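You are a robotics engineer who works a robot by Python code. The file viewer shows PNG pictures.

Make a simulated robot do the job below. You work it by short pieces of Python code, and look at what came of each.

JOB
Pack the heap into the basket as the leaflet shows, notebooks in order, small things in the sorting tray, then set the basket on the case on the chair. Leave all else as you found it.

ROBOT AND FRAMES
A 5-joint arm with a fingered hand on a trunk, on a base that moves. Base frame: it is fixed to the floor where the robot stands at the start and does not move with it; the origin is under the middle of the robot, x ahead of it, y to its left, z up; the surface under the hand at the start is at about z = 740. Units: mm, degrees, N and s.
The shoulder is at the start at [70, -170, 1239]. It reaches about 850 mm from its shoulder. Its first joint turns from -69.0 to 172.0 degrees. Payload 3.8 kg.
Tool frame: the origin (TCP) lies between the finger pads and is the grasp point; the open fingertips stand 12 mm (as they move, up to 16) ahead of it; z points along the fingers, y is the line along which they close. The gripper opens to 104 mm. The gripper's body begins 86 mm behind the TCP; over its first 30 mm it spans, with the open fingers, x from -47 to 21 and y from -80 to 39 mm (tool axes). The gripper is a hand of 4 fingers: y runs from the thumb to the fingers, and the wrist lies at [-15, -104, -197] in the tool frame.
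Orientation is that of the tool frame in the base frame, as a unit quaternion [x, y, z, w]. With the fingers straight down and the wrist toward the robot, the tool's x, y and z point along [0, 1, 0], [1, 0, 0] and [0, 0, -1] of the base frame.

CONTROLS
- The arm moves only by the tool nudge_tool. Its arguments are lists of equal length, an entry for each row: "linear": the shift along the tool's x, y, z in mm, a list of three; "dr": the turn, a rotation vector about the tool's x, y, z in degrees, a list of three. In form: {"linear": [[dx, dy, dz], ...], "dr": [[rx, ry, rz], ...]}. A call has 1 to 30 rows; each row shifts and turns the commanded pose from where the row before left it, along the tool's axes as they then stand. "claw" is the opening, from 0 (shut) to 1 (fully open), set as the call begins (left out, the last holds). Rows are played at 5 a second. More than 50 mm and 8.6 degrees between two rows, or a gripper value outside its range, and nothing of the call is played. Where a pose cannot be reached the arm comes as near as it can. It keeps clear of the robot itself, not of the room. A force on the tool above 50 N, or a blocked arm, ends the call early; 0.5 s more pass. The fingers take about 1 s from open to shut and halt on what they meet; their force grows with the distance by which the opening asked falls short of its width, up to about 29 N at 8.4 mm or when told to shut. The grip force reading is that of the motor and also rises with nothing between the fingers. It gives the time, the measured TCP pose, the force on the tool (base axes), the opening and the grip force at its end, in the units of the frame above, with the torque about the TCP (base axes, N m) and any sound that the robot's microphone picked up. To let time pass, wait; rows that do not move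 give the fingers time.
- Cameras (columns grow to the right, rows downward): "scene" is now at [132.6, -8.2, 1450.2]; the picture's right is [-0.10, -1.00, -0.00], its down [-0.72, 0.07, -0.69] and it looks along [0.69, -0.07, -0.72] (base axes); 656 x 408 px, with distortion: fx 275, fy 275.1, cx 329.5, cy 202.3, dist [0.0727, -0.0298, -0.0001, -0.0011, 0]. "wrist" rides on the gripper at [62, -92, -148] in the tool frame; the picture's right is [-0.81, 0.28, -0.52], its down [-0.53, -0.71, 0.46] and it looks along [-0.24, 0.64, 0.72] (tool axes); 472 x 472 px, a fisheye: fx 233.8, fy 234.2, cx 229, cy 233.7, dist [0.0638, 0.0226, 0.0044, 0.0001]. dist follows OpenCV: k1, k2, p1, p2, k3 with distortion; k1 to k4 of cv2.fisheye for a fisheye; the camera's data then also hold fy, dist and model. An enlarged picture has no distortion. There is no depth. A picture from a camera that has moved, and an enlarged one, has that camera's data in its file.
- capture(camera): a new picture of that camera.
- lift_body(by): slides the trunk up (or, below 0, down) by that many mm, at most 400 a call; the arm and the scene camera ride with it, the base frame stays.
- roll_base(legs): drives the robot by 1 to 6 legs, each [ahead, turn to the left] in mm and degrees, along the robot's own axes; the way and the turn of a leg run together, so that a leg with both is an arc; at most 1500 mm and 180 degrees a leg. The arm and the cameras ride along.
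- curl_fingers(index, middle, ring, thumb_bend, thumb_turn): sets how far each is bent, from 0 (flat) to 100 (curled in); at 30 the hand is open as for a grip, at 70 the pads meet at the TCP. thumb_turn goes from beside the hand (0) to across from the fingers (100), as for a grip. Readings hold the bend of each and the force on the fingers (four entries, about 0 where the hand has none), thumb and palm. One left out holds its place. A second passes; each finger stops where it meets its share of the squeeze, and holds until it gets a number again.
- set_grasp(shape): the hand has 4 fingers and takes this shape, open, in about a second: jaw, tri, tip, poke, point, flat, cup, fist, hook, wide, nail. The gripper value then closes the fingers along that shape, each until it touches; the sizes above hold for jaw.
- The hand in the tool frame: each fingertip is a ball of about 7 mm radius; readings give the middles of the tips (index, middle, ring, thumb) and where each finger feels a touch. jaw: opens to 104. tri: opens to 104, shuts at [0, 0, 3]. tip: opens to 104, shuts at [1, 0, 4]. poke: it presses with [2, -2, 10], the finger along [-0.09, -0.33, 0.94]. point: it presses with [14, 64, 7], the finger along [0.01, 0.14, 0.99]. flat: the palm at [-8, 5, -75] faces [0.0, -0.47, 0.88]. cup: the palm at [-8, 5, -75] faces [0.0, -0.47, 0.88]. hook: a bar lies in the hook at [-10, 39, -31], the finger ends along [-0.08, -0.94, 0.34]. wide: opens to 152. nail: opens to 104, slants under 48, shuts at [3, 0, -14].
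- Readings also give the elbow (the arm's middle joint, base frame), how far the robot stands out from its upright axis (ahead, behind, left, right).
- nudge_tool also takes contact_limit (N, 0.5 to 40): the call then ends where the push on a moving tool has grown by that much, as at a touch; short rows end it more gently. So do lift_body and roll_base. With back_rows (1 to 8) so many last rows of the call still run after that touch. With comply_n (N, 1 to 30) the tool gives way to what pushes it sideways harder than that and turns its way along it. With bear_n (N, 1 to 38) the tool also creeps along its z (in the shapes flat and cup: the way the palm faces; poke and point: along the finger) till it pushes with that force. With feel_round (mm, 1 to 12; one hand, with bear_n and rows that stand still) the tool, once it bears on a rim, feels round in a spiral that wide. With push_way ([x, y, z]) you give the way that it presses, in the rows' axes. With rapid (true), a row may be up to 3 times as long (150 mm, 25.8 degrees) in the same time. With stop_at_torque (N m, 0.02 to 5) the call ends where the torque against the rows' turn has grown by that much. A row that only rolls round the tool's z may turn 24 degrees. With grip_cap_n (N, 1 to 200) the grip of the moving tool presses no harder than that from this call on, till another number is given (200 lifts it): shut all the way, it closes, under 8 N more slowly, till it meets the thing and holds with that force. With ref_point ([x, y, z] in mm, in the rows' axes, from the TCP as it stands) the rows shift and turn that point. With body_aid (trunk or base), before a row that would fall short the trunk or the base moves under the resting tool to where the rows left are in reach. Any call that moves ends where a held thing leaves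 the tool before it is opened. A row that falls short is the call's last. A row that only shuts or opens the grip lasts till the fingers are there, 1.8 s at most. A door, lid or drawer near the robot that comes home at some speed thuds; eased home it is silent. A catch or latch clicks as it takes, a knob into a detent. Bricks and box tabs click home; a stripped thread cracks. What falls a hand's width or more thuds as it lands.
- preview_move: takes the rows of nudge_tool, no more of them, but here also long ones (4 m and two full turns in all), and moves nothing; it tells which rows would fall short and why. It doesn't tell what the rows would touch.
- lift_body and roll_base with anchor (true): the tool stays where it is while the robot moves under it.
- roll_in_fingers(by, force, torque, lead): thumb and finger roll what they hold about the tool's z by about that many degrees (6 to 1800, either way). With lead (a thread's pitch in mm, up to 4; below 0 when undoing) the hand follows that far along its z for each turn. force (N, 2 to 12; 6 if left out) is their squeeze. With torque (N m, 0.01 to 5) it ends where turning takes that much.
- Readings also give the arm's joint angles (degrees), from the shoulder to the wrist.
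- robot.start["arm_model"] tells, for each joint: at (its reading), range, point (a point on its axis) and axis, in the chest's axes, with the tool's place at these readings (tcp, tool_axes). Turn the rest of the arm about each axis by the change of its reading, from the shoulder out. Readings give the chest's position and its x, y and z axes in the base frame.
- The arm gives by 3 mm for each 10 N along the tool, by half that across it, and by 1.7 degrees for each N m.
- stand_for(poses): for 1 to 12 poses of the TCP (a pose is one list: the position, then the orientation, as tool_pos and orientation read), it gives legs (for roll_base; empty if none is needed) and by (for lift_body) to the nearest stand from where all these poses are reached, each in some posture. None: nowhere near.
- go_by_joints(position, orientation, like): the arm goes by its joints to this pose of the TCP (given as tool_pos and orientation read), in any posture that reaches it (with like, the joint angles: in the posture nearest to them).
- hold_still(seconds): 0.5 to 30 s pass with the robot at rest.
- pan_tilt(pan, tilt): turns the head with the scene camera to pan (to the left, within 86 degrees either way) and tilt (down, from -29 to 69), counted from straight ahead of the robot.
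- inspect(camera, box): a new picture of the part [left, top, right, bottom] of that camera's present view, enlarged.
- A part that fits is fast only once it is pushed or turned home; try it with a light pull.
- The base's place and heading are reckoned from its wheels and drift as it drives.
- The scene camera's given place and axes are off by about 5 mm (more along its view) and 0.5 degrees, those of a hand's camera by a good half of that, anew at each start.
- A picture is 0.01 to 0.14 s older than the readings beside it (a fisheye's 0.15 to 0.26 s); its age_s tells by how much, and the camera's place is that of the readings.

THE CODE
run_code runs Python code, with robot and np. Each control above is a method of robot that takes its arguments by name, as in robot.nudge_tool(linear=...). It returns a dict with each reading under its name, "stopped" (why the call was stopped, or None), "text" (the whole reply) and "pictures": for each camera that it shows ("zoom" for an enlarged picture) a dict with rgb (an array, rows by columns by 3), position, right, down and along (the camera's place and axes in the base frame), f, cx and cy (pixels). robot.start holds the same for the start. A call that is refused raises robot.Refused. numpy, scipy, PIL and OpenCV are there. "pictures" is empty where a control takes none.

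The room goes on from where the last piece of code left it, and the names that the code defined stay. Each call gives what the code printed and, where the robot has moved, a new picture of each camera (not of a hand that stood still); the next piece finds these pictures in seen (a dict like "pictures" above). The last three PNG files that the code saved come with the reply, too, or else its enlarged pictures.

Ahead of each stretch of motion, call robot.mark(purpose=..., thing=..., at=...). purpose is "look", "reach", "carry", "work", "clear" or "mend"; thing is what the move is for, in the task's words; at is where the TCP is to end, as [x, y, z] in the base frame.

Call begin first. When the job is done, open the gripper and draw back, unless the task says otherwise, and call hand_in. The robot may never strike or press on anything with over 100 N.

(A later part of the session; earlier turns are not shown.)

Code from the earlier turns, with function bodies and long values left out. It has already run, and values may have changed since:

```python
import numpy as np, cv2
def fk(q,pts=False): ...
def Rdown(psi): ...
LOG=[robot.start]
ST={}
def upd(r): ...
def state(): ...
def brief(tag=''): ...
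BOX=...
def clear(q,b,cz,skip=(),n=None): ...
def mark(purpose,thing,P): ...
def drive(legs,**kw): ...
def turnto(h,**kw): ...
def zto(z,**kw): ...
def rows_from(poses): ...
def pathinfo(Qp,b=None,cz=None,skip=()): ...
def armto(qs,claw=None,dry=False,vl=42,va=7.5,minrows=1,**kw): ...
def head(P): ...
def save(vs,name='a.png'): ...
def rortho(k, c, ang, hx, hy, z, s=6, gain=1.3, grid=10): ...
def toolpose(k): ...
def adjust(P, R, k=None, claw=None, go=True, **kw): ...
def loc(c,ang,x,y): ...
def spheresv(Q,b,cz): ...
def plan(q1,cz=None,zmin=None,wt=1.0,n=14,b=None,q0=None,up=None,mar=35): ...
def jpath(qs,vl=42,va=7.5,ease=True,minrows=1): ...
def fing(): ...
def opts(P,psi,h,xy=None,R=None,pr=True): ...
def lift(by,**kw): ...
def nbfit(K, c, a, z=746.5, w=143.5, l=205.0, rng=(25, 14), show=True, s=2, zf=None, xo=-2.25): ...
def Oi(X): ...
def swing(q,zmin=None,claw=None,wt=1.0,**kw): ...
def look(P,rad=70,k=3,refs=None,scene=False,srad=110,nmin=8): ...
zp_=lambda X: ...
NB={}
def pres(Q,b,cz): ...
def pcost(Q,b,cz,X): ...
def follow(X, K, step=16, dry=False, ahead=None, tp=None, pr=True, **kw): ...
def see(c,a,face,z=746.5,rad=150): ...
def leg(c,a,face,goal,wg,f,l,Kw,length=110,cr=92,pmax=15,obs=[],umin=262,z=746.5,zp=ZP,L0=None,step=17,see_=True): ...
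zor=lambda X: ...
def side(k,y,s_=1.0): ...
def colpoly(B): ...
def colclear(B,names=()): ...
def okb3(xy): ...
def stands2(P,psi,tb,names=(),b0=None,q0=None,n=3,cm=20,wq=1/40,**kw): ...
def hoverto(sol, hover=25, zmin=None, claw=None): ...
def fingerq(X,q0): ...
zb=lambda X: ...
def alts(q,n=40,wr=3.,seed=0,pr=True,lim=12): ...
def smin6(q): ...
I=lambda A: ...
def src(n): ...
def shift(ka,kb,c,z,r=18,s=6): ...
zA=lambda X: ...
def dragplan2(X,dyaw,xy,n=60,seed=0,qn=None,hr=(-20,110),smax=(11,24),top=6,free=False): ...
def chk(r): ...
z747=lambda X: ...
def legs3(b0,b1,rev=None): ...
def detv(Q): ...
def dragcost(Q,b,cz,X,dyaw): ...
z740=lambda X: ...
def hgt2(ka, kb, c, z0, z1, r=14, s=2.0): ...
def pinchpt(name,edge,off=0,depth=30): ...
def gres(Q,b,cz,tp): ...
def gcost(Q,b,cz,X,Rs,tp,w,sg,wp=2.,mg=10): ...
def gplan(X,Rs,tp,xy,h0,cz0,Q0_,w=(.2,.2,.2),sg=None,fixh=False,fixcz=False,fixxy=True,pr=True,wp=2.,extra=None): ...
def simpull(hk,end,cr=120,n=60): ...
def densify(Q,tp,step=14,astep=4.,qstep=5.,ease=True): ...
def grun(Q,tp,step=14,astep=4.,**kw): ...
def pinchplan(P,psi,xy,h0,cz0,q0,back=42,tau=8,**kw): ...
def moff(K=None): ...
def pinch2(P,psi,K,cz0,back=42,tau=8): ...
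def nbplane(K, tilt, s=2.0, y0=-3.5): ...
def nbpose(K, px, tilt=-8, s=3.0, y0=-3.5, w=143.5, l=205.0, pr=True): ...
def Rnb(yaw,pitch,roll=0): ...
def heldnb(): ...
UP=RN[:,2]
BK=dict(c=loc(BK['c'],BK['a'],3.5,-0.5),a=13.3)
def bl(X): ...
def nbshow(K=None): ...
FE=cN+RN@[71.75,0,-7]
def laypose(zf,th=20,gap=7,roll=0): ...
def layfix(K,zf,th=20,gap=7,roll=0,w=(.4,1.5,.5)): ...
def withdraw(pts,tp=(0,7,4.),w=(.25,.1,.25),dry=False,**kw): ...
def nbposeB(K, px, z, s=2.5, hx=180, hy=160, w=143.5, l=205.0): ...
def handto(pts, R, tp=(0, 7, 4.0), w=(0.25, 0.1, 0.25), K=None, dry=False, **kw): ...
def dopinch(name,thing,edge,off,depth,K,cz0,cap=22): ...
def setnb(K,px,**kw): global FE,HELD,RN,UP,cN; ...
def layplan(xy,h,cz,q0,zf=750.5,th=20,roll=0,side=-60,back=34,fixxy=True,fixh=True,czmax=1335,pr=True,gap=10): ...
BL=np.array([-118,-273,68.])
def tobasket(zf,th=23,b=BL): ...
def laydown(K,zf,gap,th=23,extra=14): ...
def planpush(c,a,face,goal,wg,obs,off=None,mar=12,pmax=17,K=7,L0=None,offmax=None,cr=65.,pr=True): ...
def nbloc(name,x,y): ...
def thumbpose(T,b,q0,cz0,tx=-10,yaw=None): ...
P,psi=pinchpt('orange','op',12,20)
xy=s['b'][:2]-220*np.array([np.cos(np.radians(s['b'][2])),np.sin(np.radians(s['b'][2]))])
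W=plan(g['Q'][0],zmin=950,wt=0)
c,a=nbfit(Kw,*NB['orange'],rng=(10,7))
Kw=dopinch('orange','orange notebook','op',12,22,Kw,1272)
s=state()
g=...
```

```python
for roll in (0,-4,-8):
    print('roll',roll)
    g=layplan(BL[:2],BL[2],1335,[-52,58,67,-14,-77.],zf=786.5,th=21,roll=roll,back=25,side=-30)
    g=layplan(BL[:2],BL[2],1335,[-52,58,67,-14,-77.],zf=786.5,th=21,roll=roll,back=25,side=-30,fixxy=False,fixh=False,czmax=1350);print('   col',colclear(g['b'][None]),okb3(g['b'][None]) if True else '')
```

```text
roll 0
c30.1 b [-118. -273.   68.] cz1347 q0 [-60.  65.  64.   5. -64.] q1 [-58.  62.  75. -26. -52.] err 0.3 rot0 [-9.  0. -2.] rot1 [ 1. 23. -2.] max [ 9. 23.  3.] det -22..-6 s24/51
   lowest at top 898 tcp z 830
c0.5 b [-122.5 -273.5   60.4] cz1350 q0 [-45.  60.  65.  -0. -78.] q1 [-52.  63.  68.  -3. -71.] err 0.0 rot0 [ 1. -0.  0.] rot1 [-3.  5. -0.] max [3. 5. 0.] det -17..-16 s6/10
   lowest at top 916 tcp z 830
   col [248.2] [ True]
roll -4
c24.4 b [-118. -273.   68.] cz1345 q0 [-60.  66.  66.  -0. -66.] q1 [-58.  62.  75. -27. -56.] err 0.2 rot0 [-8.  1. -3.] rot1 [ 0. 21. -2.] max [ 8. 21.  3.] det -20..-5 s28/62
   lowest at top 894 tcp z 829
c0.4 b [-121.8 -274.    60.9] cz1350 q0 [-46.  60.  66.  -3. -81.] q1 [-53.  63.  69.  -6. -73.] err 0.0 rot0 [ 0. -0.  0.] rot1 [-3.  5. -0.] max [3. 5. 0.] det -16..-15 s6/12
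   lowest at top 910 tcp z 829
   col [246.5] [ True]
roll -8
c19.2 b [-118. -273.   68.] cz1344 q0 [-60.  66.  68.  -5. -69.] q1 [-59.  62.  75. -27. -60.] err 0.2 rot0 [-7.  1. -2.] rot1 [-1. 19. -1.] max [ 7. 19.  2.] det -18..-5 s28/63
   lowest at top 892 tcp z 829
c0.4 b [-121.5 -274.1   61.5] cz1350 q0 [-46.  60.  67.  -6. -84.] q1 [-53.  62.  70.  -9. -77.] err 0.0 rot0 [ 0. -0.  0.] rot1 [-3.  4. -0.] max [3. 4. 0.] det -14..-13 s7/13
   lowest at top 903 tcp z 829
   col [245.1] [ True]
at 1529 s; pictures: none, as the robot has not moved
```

```python
def rimclear(Q,b,cz,n=8):
    S,r,_,_=spheresv(np.atleast_2d(Q),b,cz);S=bl(S[:,:n].reshape(-1,3)).reshape(len(S),n,3);t=np.linspace(-1,1,35)
    Rm=np.vstack([np.c_[t*170,t*0+sg*132] for sg in(1,-1)]+[np.c_[t*0+sg*170,t*132] for sg in(1,-1)]);Rm=np.c_[Rm,np.full(len(Rm),867)]
    return np.round((np.linalg.norm(S[:,:,None]-Rm,axis=3).min(2)-r[:n]-6).min(0))
BL2=np.array([-122,-274,60.7]);STG=[]
chk(lift(1484-state()['cz']));fing()
g=layplan(BL2[:2],BL2[2],1350,[-45,60,65,0,-78.],zf=786.5,th=21,back=28,side=-15,czmax=1355);print(rimclear(g['Q'],g['b'],g['cz']))
s=state();L=legs3(s['b'],BL2)
chk(drive(L));s=state()
g=layplan(s['b'][:2],s['b'][2],1350,[-45,60,65,0,-78.],zf=786.5,th=21,back=28,side=-15,czmax=1355)
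W=plan(g['Q'][0],zmin=945,wt=1.5,up=UP,mar=20);print(min(clear(q,s['b'],s['cz']) for q in W))
t=robot.preview_move(**dict(zip(('linear','dr'),rows_from([fk(x) for x in jpath(np.vstack([s['q'],W]),35,6)]))))['text'];assert t.startswith('every row'),t
chk(armto(W,vl=35,va=6));fing();head([450,-100,740])
s=state();Kw,Ks=look(s['p']+s['R']@[10,0,30],rad=230,k=2.2,scene=True,srad=520,nmin=25);brief()
save([nbplane(Kw,-8,3)],'a.png')
save([rortho(Kw,BK['c'],BK['a'],220,200,866,s=1.6,grid=20),rortho(Kw,BK['c'],BK['a'],220,200,786,s=1.6,grid=20)],'b.png')
```

```text
ff [14.2, 10.4, 0.0, 0.1, 23.1, 0.0] touch [[8.5, 1.2, 3.9], [-9.7, 1.7, 3.5], None, [0.2, -5.5, 3.6]] tips [8.3, 5.3, 4.2] [0.2, -11.2, 2.7]
c0.5 b [-122.  -274.    60.7] cz1353 q0 [-44.  59.  64.   0. -79.] q1 [-52.  63.  71.  -6. -71.] err 0.0 rot0 [ 1. -0.  0.] rot1 [-3.  5. -0.] max [3. 5. 0.] det -17..-16 s6/11
   lowest at top 913 tcp z 830
[400. 303. 223. 138.  65.  34.  45.  74.]
legs [[0.0, -53.4], [219.3, 0.0], [0.0, -9.2]]
c0.5 b [-118.  -280.8   59. ] cz1342 q0 [-46.  62.  70.  -3. -77.] q1 [-53.  66.  77. -11. -68.] err 0.0 rot0 [ 1. -0.  0.] rot1 [-3.  6. -1.] max [3. 6. 1.] det -17..-15 s7/11
   lowest at top 924 tcp z 830
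(36, 'basket', 12)
rows 17 z 960..1016 tilt max 90 clear (28, 'basket', 12)
  ff [12.5, 9.1, 0.0, 0.1, 20.5, 0.0] touch [[7.0, 3.8, 4.5], [-11.1, 2.7, 4.2], None, [-1.4, -4.5, 2.9]] tips [6.7, 7.7, 4.6] [-1.3, -8.9, 2.6]
look [0, 5, 78, 3, 0, 0] G [1.74, 7.76, 0.82] nz [-0.5  0.1 -0.4] tool [ 591.9 -431.2  971.2] 166.3
 stop: None p [ 591.9 -430.9  972.5] yaw 166.1 z [53.2 14.4] b [-117.3 -270.    59.1] cz 1484.1 q [-46.   62.   69.6  -3.3 -77.2] F [0.5, 0.4, -1.6] w 0.7 gf 22.1
at 1542 s; pictures: scene, wrist, a.png, b.png
```

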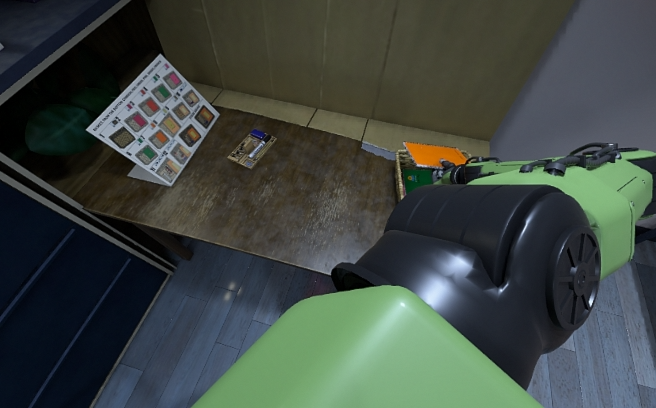

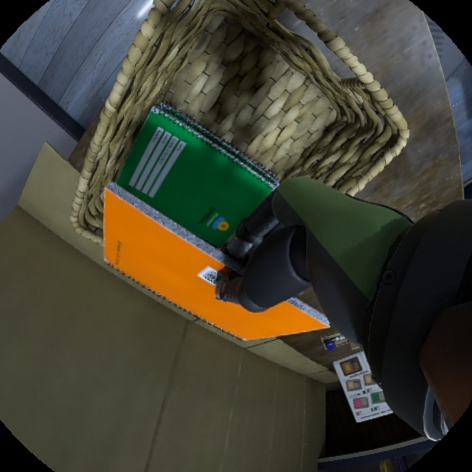

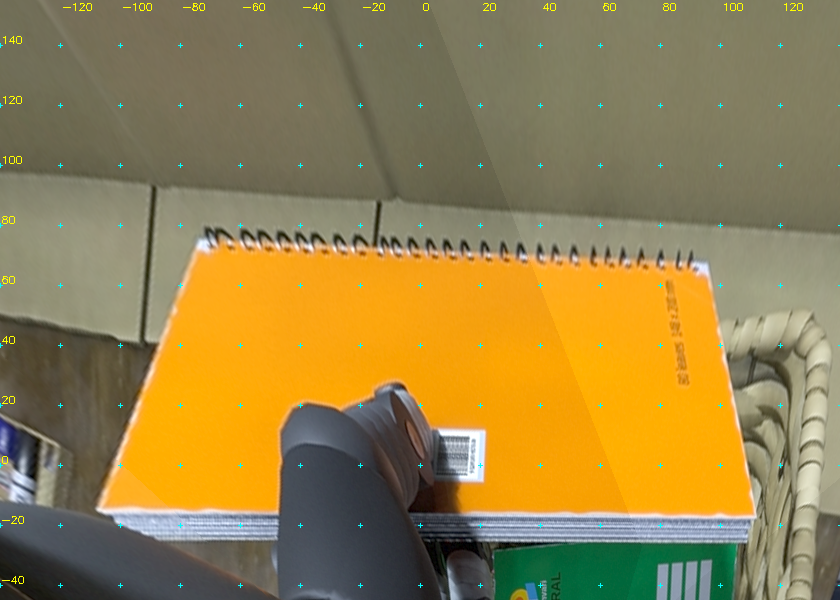

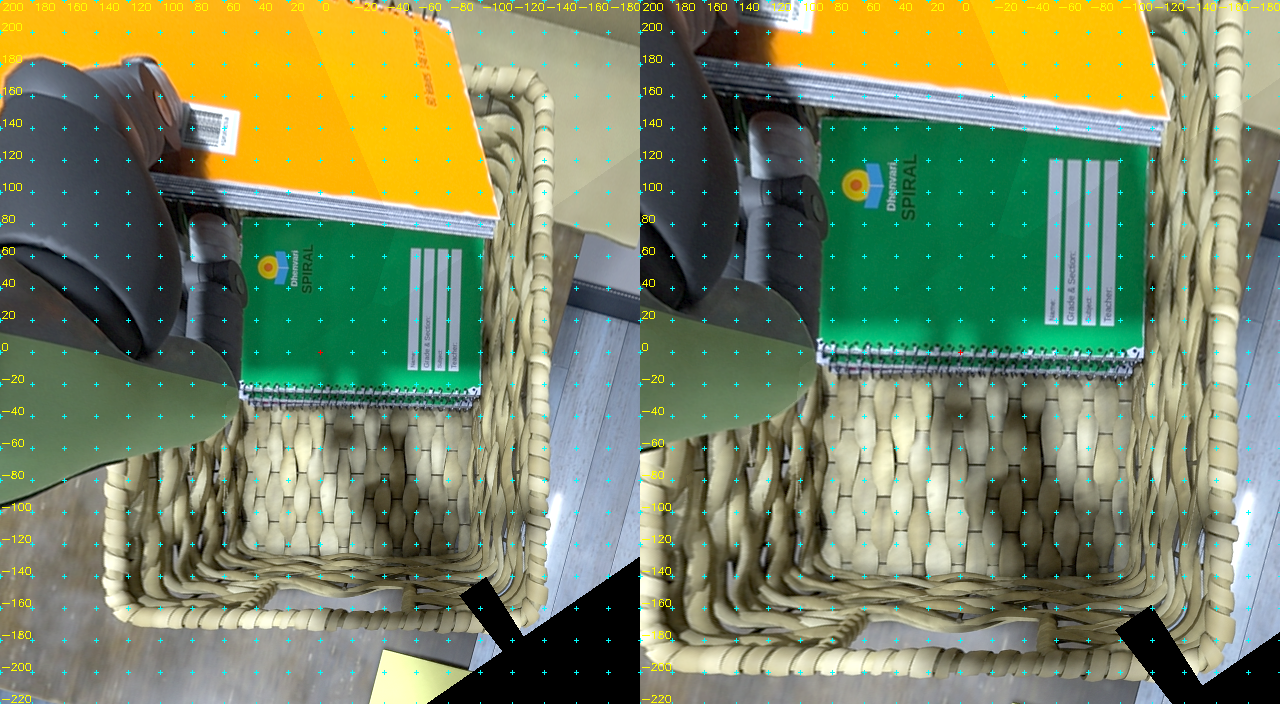

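```python
setnb(Kw,[(197,238),(708,262),(756,517),(98,512)])
BK0=dict(BK);BK['c']=loc(BK0['c'],BK0['a'],-1.5,-4.);BK['a']=BK0['a']-.5
nbshow(Kw)
for th_ in (21,23): g=layfix(Kw,786.5,th_,6);Wq,Rq=gres(g['Q'],g['b'],g['cz'],FE);print(bl(Wq),rimclear(g['Q'],g['b'],g['cz']-14))
save([rortho(Kw,BK['c'],BK['a'],200,160,866,s=2.4,grid=20),rortho(Kw,BK['c'],BK['a'],200,160,787,s=2.4,grid=20)],'b.png')
```

```text
res 0.17 corners D [[677.0, -305.0, 953.0], [729.0, -499.0, 913.0], [601.0, -544.0, 961.0], [549.0, -349.0, 1001.0]] 
 pitch down 19.3 roll(right down) 11.2 yaw 19.0 tcp in nb [-48.8   8.4  -4. ]
in hand [ 6.1 -0.3 49.3] [-2.1 -4.  -2.7]
bottom corners FL FR NR NL [[136.0, 131.0, 947.0], [144.0, -70.0, 907.0], [10.0, -85.0, 954.0], [2.0, 116.0, 994.0]] pitch 19.3 roll 11.2 yaw 6.2 tcp [ 28.  26. 971.]
c1.5 b [-117.3 -270.    59.1] cz1329 q0 [-48.  64.  75. -17. -79.] q1 [-48.  64.  75. -17. -79.] err 0.0 rot0 [ 2. -0.  1.] rot1 [ 2. -0.  1.] max [2. 0. 1.] det -10..-10 s9/17
[[142.3   0.2 786.7]] [372. 284. 205. 120.  48.  57.  40.  80.]
c2.4 b [-117.3 -270.    59.1] cz1324 q0 [-51.  66.  76. -17. -76.] q1 [-51.  66.  76. -17. -76.] err 0.0 rot0 [ 3. -0.  1.] rot1 [ 3. -0.  1.] max [3. 0. 1.] det -11..-11 s9/14
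[[142.3   0.2 786.7]] [371. 288. 209. 124.  51.  58.  43.  83.]
at 1542 s; pictures: b.png
```

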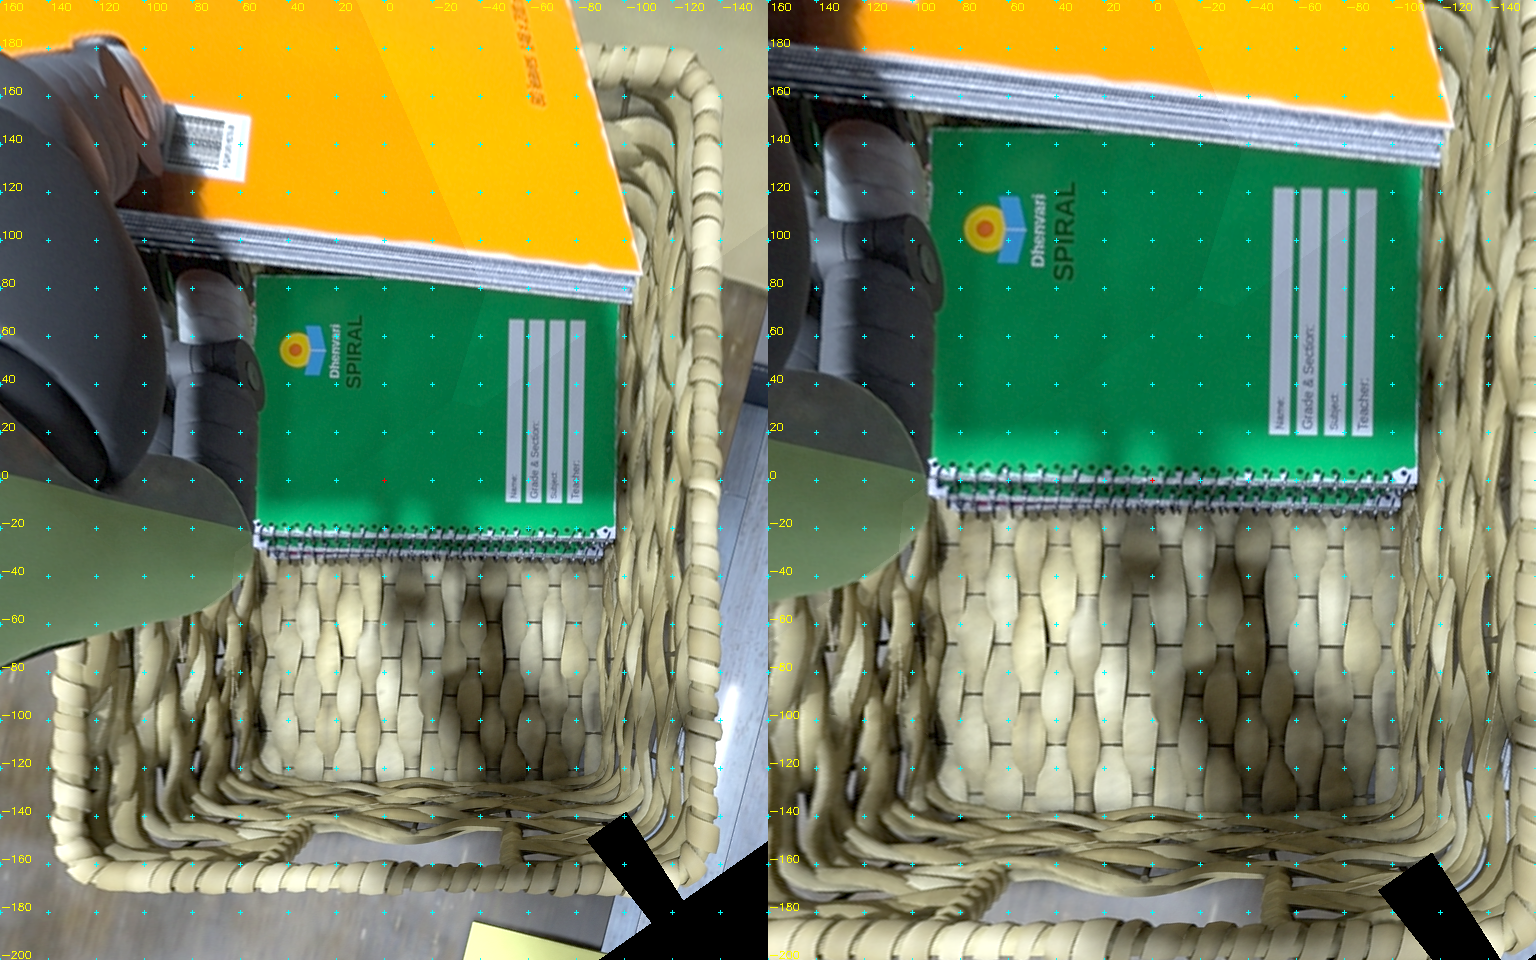

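```python
g=layfix(Kw,786.5,21,6);chk(armto(g['Q'][0],minrows=4));fing()
s=state();Kw=look(s['p']+s['R']@[10,0,30],rad=200,k=2.2);nbshow(Kw)
save([nbplane(Kw,-8,3)],'a.png')
save([rortho(Kw,BK['c'],BK['a'],200,160,866,s=2,grid=20),rortho(Kw,BK['c'],BK['a'],200,160,787,s=2,grid=20)],'b.png')
```

```text
c1.5 b [-117.3 -270.    59.1] cz1329 q0 [-48.  64.  75. -17. -79.] q1 [-48.  64.  75. -17. -79.] err 0.0 rot0 [ 2. -0.  1.] rot1 [ 2. -0.  1.] max [2. 0. 1.] det -10..-10 s9/17
rows 4 z 972..984 tilt max 75 clear (46, 'basket', 12)
  ff [12.9, 9.2, 0.0, 0.0, 20.9, 0.0] touch [[7.5, 3.5, 5.3], [-10.6, 3.2, 3.9], None, [-1.8, -3.6, 3.2]] tips [6.7, 7.7, 4.6] [-1.3, -8.9, 2.6]
look [25, 95, 0] G [-8.7, 1.0, 2.03] nz [-0.4  0.1 -0.5] tool [ 595.1 -441.6  983.8] -159.7
bottom corners FL FR NR NL [[140.0, 112.0, 943.0], [144.0, -93.0, 941.0], [8.0, -96.0, 987.0], [4.0, 109.0, 989.0]] pitch 19.0 roll 0.6 yaw 1.2 tcp [ 29.  15. 984.]
at 1543 s; pictures: scene, wrist, a.png, b.png
```

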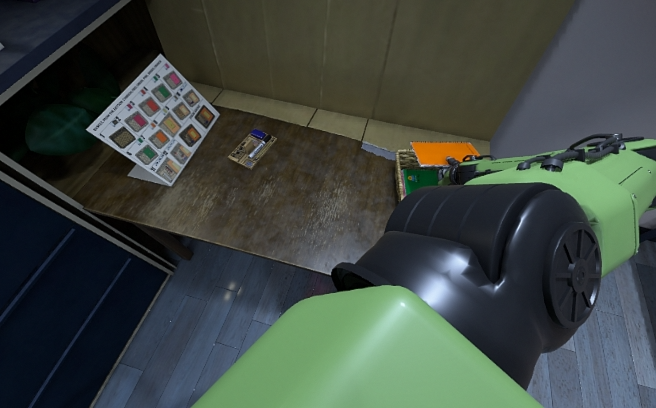

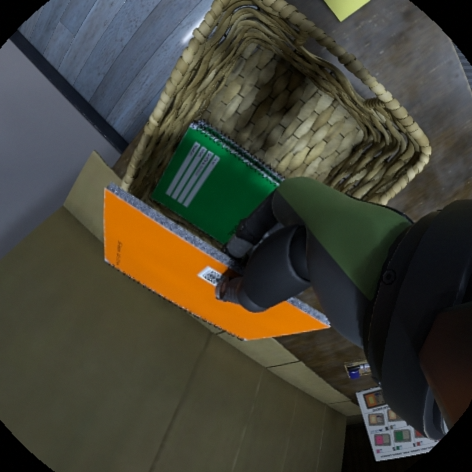

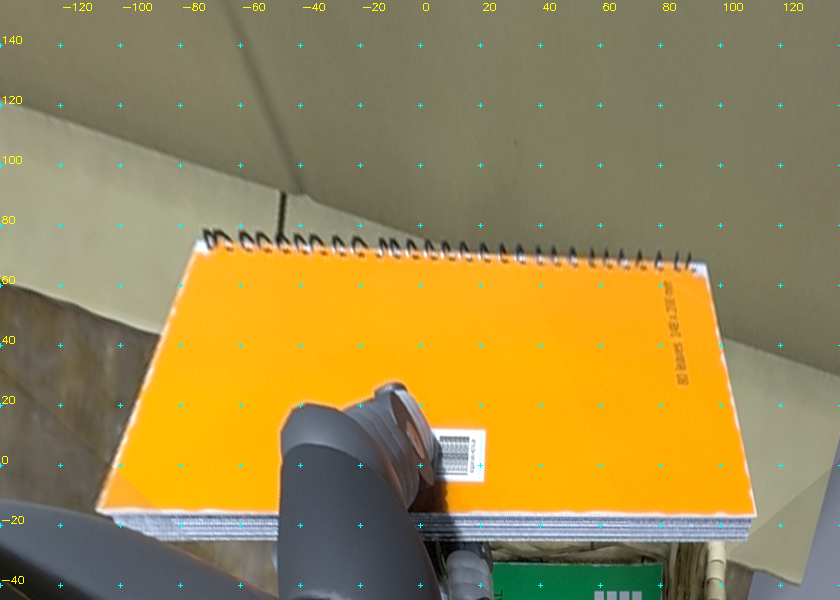

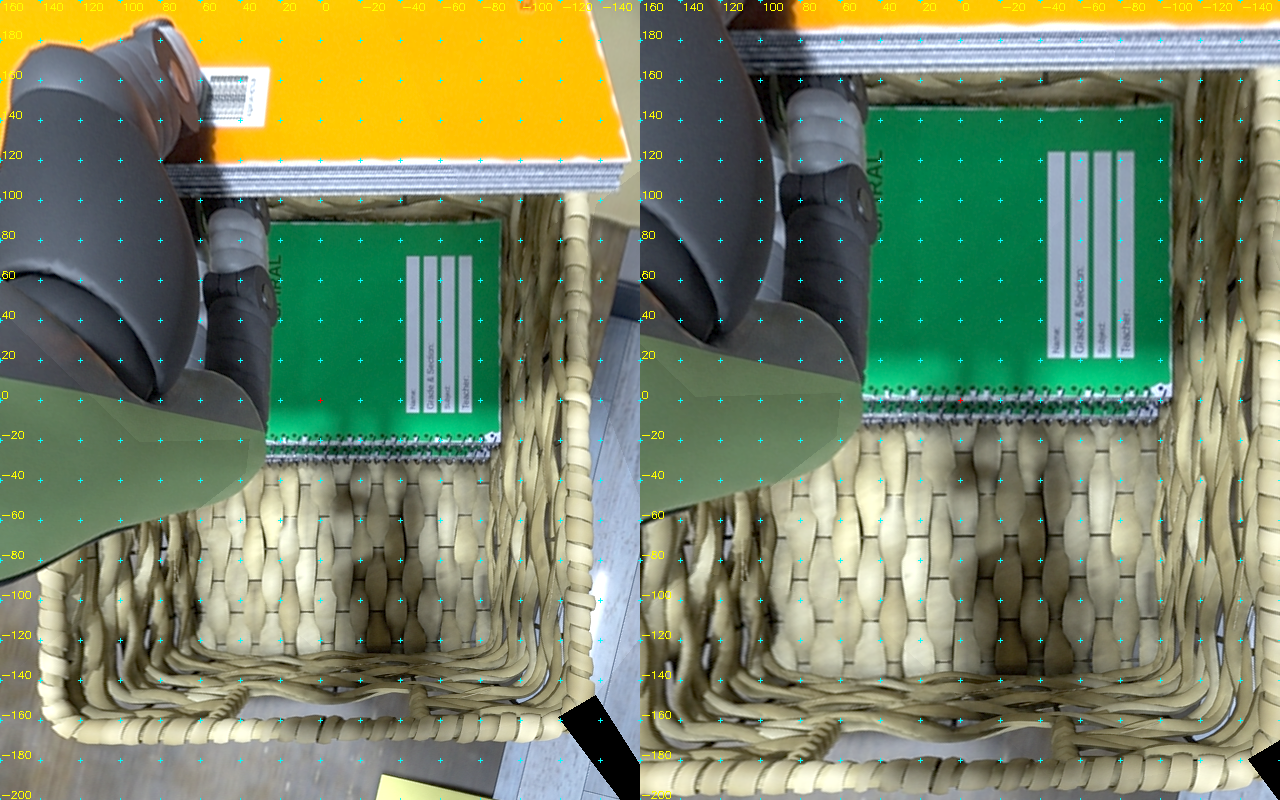

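```python
BK.update(BK0);nbshow(Kw)
pt,Rt=toolpose(Kw);zfe=(pt+Rt@FE)[2];d=zfe-786.5;print(d)
chk(lift(-(d-40)));lift(-40-10,contact_limit=3);brief();fing()
s=state();Kw=look(s['p']+s['R']@[10,0,30],rad=190,k=2.2);nbshow(Kw)
save([rortho(Kw,BK['c'],BK['a'],180,160,793.5,s=2.5,grid=20)],'b.png')
```

```text
bottom corners FL FR NR NL [[139.0, 106.0, 943.0], [141.0, -99.0, 941.0], [6.0, -100.0, 987.0], [4.0, 105.0, 989.0]] pitch 19.0 roll 0.6 yaw 0.7 tcp [ 27.  11. 984.]
155.04506636008477
 stop: the force on the tool changed by as much as was asked; the commanded pose is now the measured one p [ 595.2 -441.7  824.6] yaw -160.2 z [54.2 10.9] b [-123.2 -278.9   60.3] cz 1323.5 q [-49.3  65.   75.2 -17.1 -77.8] F [0.5, -0.1, 0.4] w 0.1 gf 21.9 
  ff [14.1, 10.1, 0.0, 0.0, 22.0, 0.0] touch [[8.1, 2.5, 4.1], [-8.6, 3.2, 3.9], None, [-1.1, -4.9, 2.9]] tips [9.0, 6.7, 4.2] [-1.1, -8.7, 3.1]
look [142, 35, 34] G [-9.99, 0.29, 2.13] nz [-0.7 -0.   0.3] tool [ 596.3 -440.7  825.5] -159.6
bottom corners FL FR NR NL [[140.0, 107.0, 784.0], [143.0, -98.0, 782.0], [8.0, -100.0, 829.0], [5.0, 105.0, 831.0]] pitch 19.2 roll 0.6 yaw 0.9 tcp [ 29.  11. 825.]
at 1548 s; pictures: scene, wrist, b.png
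```

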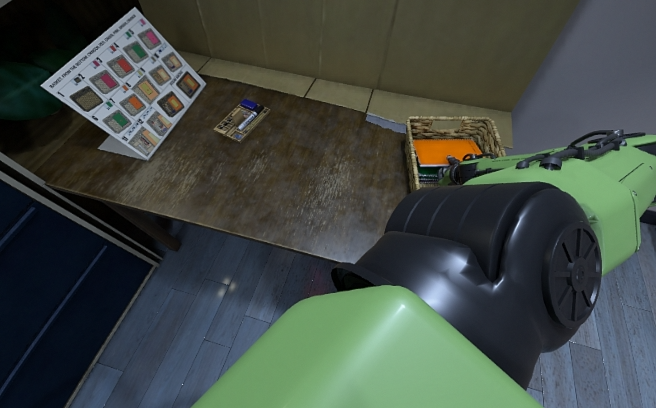

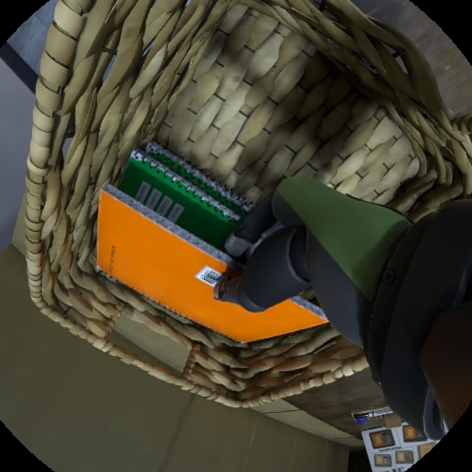

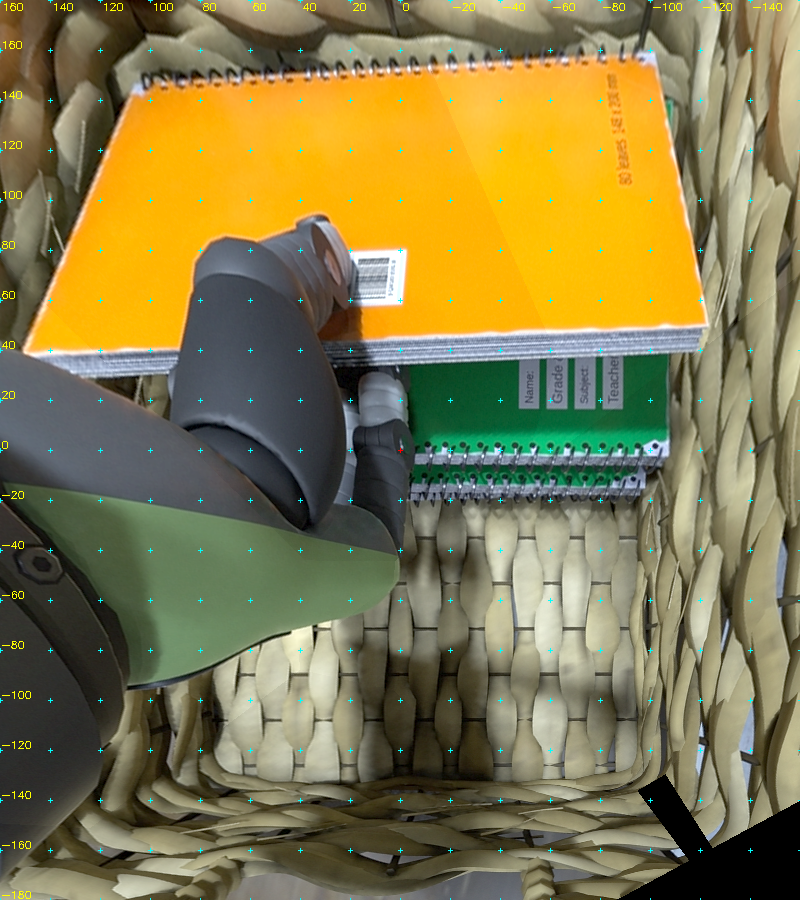

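```python
Xc=nbposeB(Kw,[(135,86),(655,50),(708,326),(25,355)],793.5)
for WD in ([(-1,-5,0),(-12,-15,2),(-24,-22,4),(-36,-22,4)],[(-1,-10,0),(-10,-30,2),(-19,-44,4),(-25,-40,4),(-38,-38,4)],[(-5,0,0),(-15,0,2),(-25,0,4),(-35,0,4)]):
    withdraw(WD,dry=True)
```

```text
res 0.40 top corners FL FR NR NL [[144.9, 105.3, 794.4], [149.1, -99.6, 800.2], [10.8, -101.4, 838.3], [6.6, 103.5, 832.5]] pitch 15.4 roll -1.6 yaw 0.7
c1.1 b [-124.  -279.8   60.4] cz1324 q0 [-50.  65.  75. -17. -77.] q1 [-56.  68.  83. -29. -67.] err 0.0 rot0 [-0.  1. -0.] rot1 [-2.  9. -1.] max [2. 9. 1.] det -10..-7 s20/35
c1.8 b [-124.  -279.8   60.4] cz1324 q0 [-50.  65.  74. -17. -77.] q1 [-57.  67.  82. -30. -66.] err 0.0 rot0 [-0.  1. -0.] rot1 [-1. 11. -1.] max [ 2. 11.  1.] det -11..-6 s22/40
c0.8 b [-124.  -279.8   60.4] cz1324 q0 [-50.  66.  77. -18. -77.] q1 [-56.  68.  85. -30. -68.] err 0.0 rot0 [-0.  1. -0.] rot1 [-2.  7. -1.] max [2. 7. 1.] det -10..-7 s18/30
at 1548 s; pictures: none, as the robot has not moved
```

```python
mark('clear','orange notebook',np.r_[loc(BK['c'],BK['a'],-9,-7),828])
upd(robot.curl_fingers(thumb_bend=50));fing()
WD=[(-3,-3,0),(-13,-12,1),(-25,-18,2),(-38,-18,2)]
withdraw(WD,step=9,contact_limit=5);fing()
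s=state();Kw=look(np.r_[loc(BK['c'],BK['a'],60,0),793],rad=190,k=2.2)
save([rortho(Kw,BK['c'],BK['a'],180,160,793.5,s=2.5,grid=20)],'b.png')
```

```text
ff [0.3, 1.4, 0.0, 0.0, 0.1, 0.1] touch [[10.5, 0.4, 4.2], [-7.5, 39.7, -20.9], None, None] tips [9.7, 7.6, 5.1] [-3.3, -34.8, 1.7]
c1.0 b [-124.2 -279.8   60.4] cz1324 q0 [-50.  65.  76. -18. -77.] q1 [-56.  67.  84. -29. -68.] err 0.0 rot0 [-0.  1. -0.] rot1 [-2.  9. -1.] max [2. 9. 1.] det -10..-7 s19/33
rows 7 dq end [ 0.9 -0.9 -0.7  0.4 -1. ]
 stop: None p [ 562.8 -467.4  827.4] yaw -159.9 z [54.9  2. ] b [-123.7 -279.3   60.4] cz 1325.5 q [-55.3  66.5  82.9 -28.7 -68.8] F [0.1, 0.6, -0.1] w 28.5 gf 0.1 
  ff [0.1, 0.1, 0.0, 0.1, 0.1, 0.0] touch None tips [8.6, 7.3, 4.1] [-2.6, -34.3, 2.7]
look [52, 32, 6] G [-10.31, 0.32, 2.16] nz [-0.1  0.6 -0.4] tool [ 563.  -467.1  827. ] -159.3
at 1552 s; pictures: scene, wrist, b.png
```

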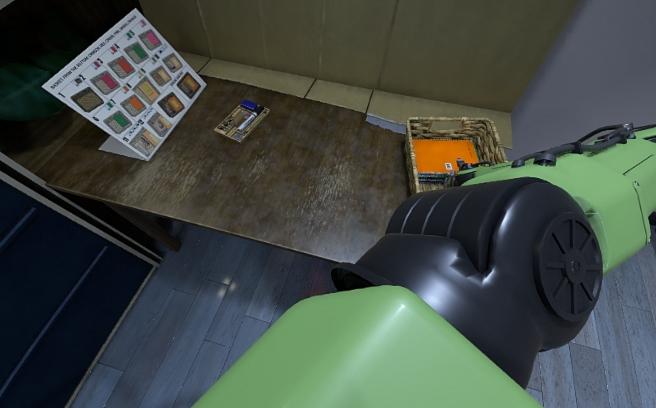

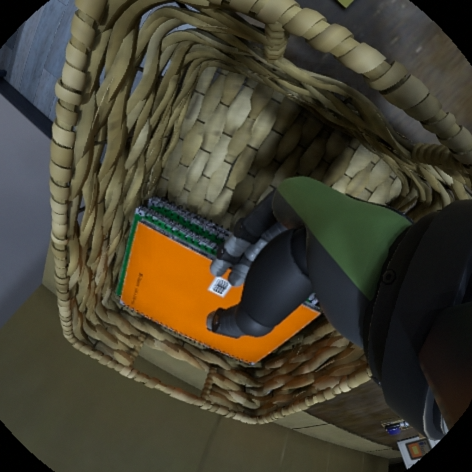

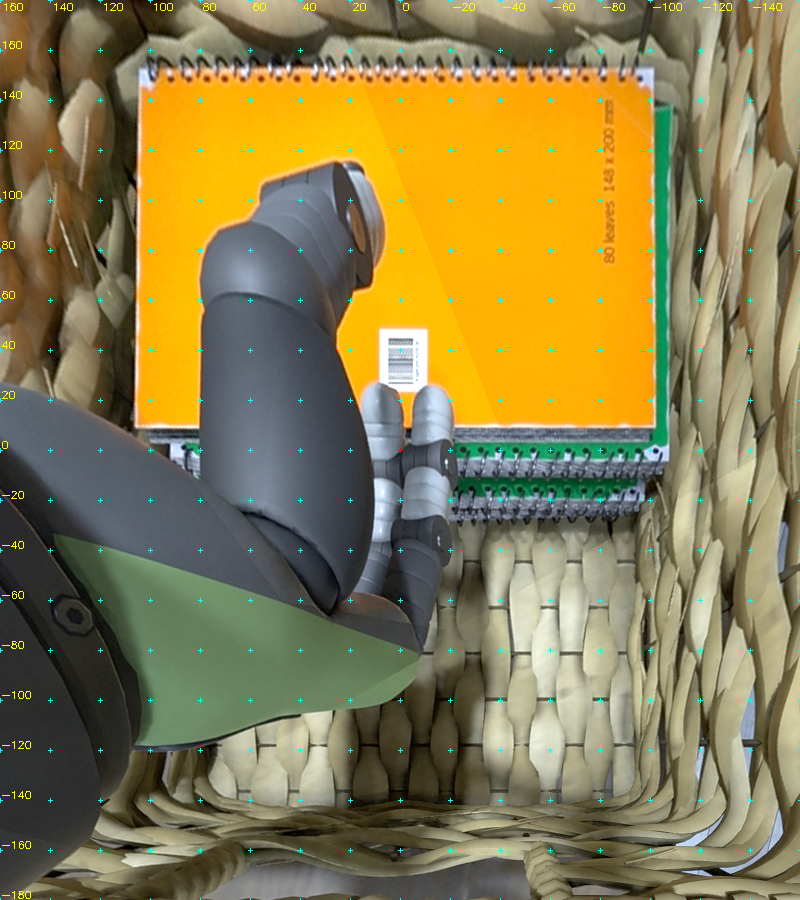

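```python
Xo=nbposeB(Kw,[(141,68),(654,68),(654,427),(134,427)],793.5)
print(LOG[-1].keys())
for i,r in enumerate(LOG):
    w=r.get('gripper_width');gf=r.get('gripper_force')
    if w is not None and 62<w<80 and gf>2: print(i,r.get('time'),w,gf,np.round(r['tool_pos']).tolist(),[k for k in r.keys() if 'touch' in k and r[k]],r.get('touches',r.get('touch')))
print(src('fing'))
```

```text
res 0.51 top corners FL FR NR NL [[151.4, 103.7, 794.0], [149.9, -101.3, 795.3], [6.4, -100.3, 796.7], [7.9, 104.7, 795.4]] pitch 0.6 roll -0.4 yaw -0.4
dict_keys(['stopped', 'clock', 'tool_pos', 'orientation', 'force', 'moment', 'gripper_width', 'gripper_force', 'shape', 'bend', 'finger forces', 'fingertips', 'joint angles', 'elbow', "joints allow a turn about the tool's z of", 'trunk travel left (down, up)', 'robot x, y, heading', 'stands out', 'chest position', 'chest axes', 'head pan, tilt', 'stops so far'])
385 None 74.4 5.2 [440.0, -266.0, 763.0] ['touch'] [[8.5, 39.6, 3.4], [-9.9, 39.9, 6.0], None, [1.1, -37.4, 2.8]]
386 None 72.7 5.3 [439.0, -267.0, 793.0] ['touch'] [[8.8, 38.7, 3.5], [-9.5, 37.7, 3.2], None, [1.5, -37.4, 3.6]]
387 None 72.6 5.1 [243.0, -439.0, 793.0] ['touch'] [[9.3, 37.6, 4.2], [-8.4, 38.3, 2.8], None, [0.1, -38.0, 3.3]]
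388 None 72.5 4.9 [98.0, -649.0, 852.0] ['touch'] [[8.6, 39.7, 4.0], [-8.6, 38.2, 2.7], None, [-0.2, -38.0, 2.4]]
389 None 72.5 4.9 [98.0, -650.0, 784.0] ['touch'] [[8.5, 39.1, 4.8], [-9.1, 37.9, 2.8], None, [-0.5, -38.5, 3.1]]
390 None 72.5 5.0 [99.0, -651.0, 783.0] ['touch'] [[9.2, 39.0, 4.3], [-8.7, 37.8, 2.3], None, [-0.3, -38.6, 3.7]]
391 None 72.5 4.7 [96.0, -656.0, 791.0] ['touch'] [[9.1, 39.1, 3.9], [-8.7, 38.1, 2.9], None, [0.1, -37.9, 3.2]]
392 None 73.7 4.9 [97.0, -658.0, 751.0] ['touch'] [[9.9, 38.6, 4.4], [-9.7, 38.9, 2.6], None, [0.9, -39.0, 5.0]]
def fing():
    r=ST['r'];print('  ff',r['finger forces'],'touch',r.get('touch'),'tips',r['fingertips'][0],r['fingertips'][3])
at 1552 s; pictures: none, as the robot has not moved
```

```python
ORC=Xo.mean(0);print(ORC)
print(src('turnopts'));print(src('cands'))
Pp=np.array([309.7,-640.5,744]);Pl=np.r_[loc(BK['c'],BK['a'],80,2-37),805]
BOXb=BOX.pop('basket')
for nm,P_,ps in (('pick',Pp,0),('place',Pl,13.3),('pick180',Pp,180),('place180',Pl,193.3)):
    print(nm)
    for h in range(-30,101,6): opts(P_,ps,h)
BOX['basket']=BOXb
```

```text
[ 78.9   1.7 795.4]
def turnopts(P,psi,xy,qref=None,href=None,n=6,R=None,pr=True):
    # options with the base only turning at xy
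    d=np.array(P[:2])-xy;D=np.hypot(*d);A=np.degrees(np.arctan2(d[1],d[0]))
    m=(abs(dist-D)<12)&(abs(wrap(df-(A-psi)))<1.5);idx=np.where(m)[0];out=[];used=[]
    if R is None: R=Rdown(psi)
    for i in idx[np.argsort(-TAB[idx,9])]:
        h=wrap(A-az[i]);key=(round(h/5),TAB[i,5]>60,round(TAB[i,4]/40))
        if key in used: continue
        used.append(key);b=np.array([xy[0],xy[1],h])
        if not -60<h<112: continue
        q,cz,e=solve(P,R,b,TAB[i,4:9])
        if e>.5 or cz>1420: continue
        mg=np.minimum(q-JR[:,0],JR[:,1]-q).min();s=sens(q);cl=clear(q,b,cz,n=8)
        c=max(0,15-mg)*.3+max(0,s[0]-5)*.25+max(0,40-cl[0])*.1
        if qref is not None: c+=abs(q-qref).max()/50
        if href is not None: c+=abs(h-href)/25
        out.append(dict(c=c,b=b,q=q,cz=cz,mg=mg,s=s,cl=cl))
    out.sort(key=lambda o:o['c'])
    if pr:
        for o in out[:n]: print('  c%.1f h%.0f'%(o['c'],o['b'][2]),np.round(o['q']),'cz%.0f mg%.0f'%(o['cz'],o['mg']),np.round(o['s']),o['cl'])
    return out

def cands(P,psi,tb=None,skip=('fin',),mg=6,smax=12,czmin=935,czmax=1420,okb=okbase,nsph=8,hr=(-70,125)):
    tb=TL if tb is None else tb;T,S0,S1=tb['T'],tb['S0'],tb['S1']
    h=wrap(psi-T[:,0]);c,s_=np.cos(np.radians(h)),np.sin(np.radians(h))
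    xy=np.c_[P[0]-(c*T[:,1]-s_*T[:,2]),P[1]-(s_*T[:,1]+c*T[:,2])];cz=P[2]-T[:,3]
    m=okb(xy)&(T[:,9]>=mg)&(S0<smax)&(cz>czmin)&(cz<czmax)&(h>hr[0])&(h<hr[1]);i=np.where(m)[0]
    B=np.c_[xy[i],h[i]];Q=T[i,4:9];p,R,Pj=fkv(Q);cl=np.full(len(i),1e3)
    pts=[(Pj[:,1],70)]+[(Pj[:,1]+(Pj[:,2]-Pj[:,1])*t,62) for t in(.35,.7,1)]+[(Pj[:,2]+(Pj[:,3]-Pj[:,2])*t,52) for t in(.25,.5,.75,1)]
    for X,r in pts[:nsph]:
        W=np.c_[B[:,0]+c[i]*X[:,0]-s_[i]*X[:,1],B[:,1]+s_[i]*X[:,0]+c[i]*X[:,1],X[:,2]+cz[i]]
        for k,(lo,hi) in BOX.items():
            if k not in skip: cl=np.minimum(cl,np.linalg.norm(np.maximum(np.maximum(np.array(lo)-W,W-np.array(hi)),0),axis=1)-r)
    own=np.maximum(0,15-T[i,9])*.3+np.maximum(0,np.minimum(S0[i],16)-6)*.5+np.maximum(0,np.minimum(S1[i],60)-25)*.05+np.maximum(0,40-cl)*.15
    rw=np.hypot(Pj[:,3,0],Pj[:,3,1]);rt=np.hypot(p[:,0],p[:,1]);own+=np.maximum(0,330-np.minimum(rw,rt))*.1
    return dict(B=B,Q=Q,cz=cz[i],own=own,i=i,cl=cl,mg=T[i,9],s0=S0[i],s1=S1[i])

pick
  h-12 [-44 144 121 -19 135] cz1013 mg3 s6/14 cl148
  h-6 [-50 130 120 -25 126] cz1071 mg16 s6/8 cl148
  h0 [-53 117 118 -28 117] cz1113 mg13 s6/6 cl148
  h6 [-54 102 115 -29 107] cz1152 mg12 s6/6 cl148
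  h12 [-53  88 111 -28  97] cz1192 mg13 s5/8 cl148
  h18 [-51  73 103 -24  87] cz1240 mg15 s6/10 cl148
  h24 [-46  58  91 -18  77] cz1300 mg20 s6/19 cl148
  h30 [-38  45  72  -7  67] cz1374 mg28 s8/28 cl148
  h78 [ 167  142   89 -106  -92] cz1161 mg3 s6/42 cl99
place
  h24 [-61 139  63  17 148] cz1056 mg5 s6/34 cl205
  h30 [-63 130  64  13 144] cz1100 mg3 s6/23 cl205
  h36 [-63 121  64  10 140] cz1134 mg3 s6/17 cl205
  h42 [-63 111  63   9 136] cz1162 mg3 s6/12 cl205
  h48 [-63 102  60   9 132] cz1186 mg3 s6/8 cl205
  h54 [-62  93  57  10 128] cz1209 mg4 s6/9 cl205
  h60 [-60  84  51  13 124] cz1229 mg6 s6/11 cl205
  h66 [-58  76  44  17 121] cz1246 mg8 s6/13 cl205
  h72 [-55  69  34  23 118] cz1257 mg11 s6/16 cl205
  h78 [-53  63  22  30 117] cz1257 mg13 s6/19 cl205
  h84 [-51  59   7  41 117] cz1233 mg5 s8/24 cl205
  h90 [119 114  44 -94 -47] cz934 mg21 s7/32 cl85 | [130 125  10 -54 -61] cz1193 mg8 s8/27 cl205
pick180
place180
at 1552 s; pictures: none, as the robot has not moved
```

```python
mark('reach','yellow pad',Pp)
chk(lift(1484-state()['cz']));upd(robot.set_grasp(shape='tri'));HELD=[[0,-55,0,12],[0,55,0,14]]
o=opts(Pp,0,15)[0]
W=plan(o['q'],zmin=960,wt=0);pathinfo(jpath(np.vstack([state()['q'],W])));print(np.round(detv(W)))
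chk(swing(o['q'],zmin=960,wt=0,claw=.9));print('dq',state()['q']-o['q'])
chk(turnto(15));head([520,-350,740]);chk(zto(810));brief()
Kw,Ks=look(np.r_[310,-603,741],rad=200,k=2.2,scene=True,srad=520,nmin=25)
save([rortho(Kw,np.array([310,-603.]),0,80,100,741.5,s=4,grid=10)],'a.png')
```

```text
h15 [-52  80 107 -27  92] cz1215 mg14 s5/9 cl122
rows 22 z 985..1012 tilt max 74 clear (59, 'basket', 12)
[ -7.  -8.  -8.  -9. -10. -10. -10. -11. -11. -12. -12. -12. -12. -13.
 -13. -13. -13. -13. -14. -14. -14. -14. -14. -14.]
rows 22 z 985..1012 tilt max 74 clear (59, 'basket', 12)
dq [-0.4  0.6  0.1  0.   0.5]
 stop: None p [ 299.4 -651.7  810.6] yaw -1.2 z [-0.3 -0.1] b [-123.4 -280.9   13.5] cz 1282.7 q [-52.8  80.7 107.3 -26.2  92.5] F [-0.3, 0.2, -0.3] w 95.7 gf 0.1 
look [6, 186, 68, 166, 0, 0] G [-12.85, 1.57, 2.84] nz [-0.2 -0.4  0.8] tool [ 304.5 -646.8  811.4] -0.6
at 1567 s; pictures: scene, wrist, a.png
```

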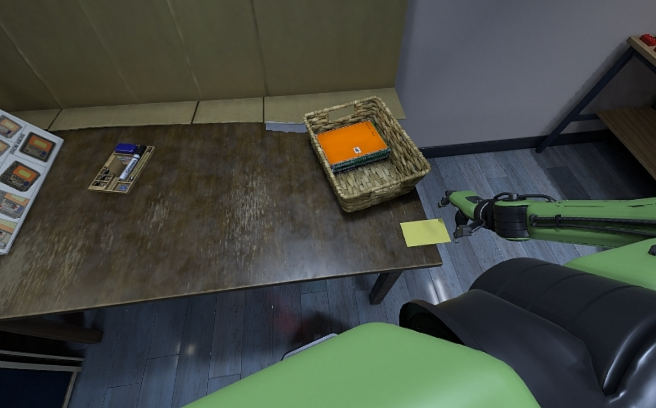

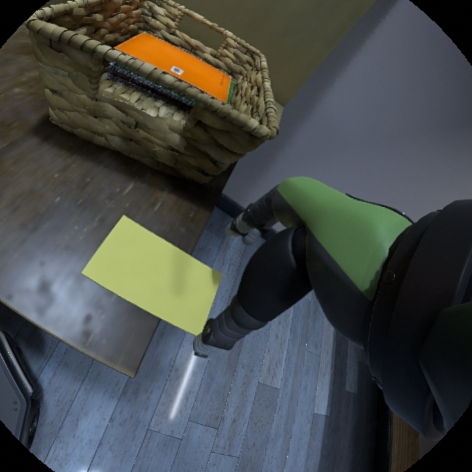

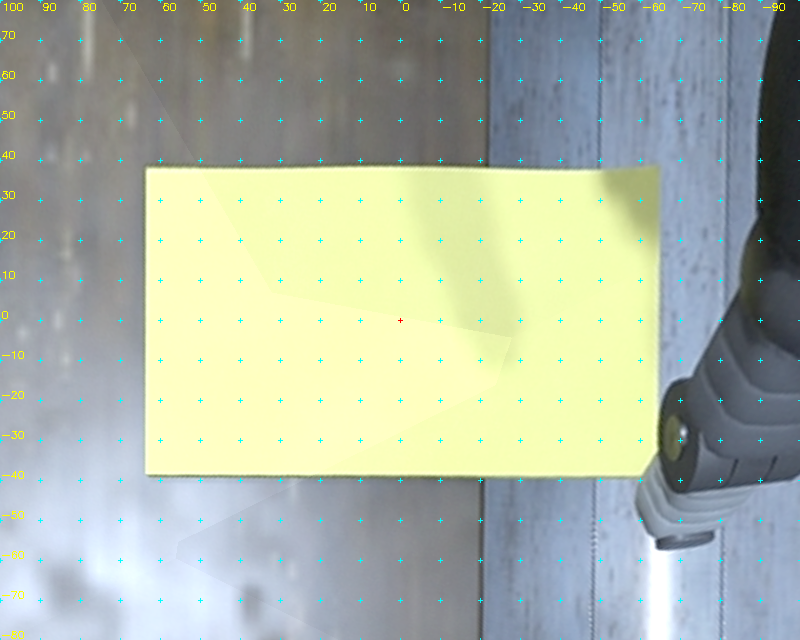

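```python
Pp=np.array([309.4,-643,744.])
adjust(np.r_[Pp[:2],811],Rdown(0),k=Kw)
chk(zto(765));chk(lift(744.5-state()['p'][2],contact_limit=3));brief();fing()
Kw=look(np.r_[310,-620,741],rad=120,k=2.5);pt,Rt=toolpose(Kw);print(np.round([pt+Rt@t for t in ST['r']['fingertips']],1))
save([rortho(Kw,np.array([310,-603.]),0,80,100,741.5,s=4,grid=10)],'a.png')
```

```text
adjust [4.9 3.8 0. ] rot [-0.2 -0.3  0.6] dq [ 0.2  1.   0.6 -0.4  0.4] dz 4.7 e 0.00
rows 2 z 811..816 tilt max 0 clear (1, 'basket', 12)
 stop: None p [ 309.3 -644.   743. ] yaw -0.0 z [-0.  -0.3] b [-123.  -279.8   14.2] cz 1211.3 q [-52.7  81.9 107.9 -26.6  93.2] F [0.6, -0.4, 0.4] w 95.7 gf 0.1 
  ff [0.0, 0.0, 0.0, 0.0, 0.0, 0.0] touch None tips [7.9, 52.1, 5.1] [0.2, -52.8, 3.0]
look [0, 42, 0] G [-13.15, 1.33, 2.86] nz [-0.2 -0.1  1.7] tool [ 309.4 -643.5  744. ] -0.1
[[ 361.5 -635.7  738.8]
 [ 363.6 -652.7  740.3]
 [ 301.8 -668.4  799.2]
 [ 256.6 -643.2  741. ]]
at 1571 s; pictures: scene, wrist, a.png
```

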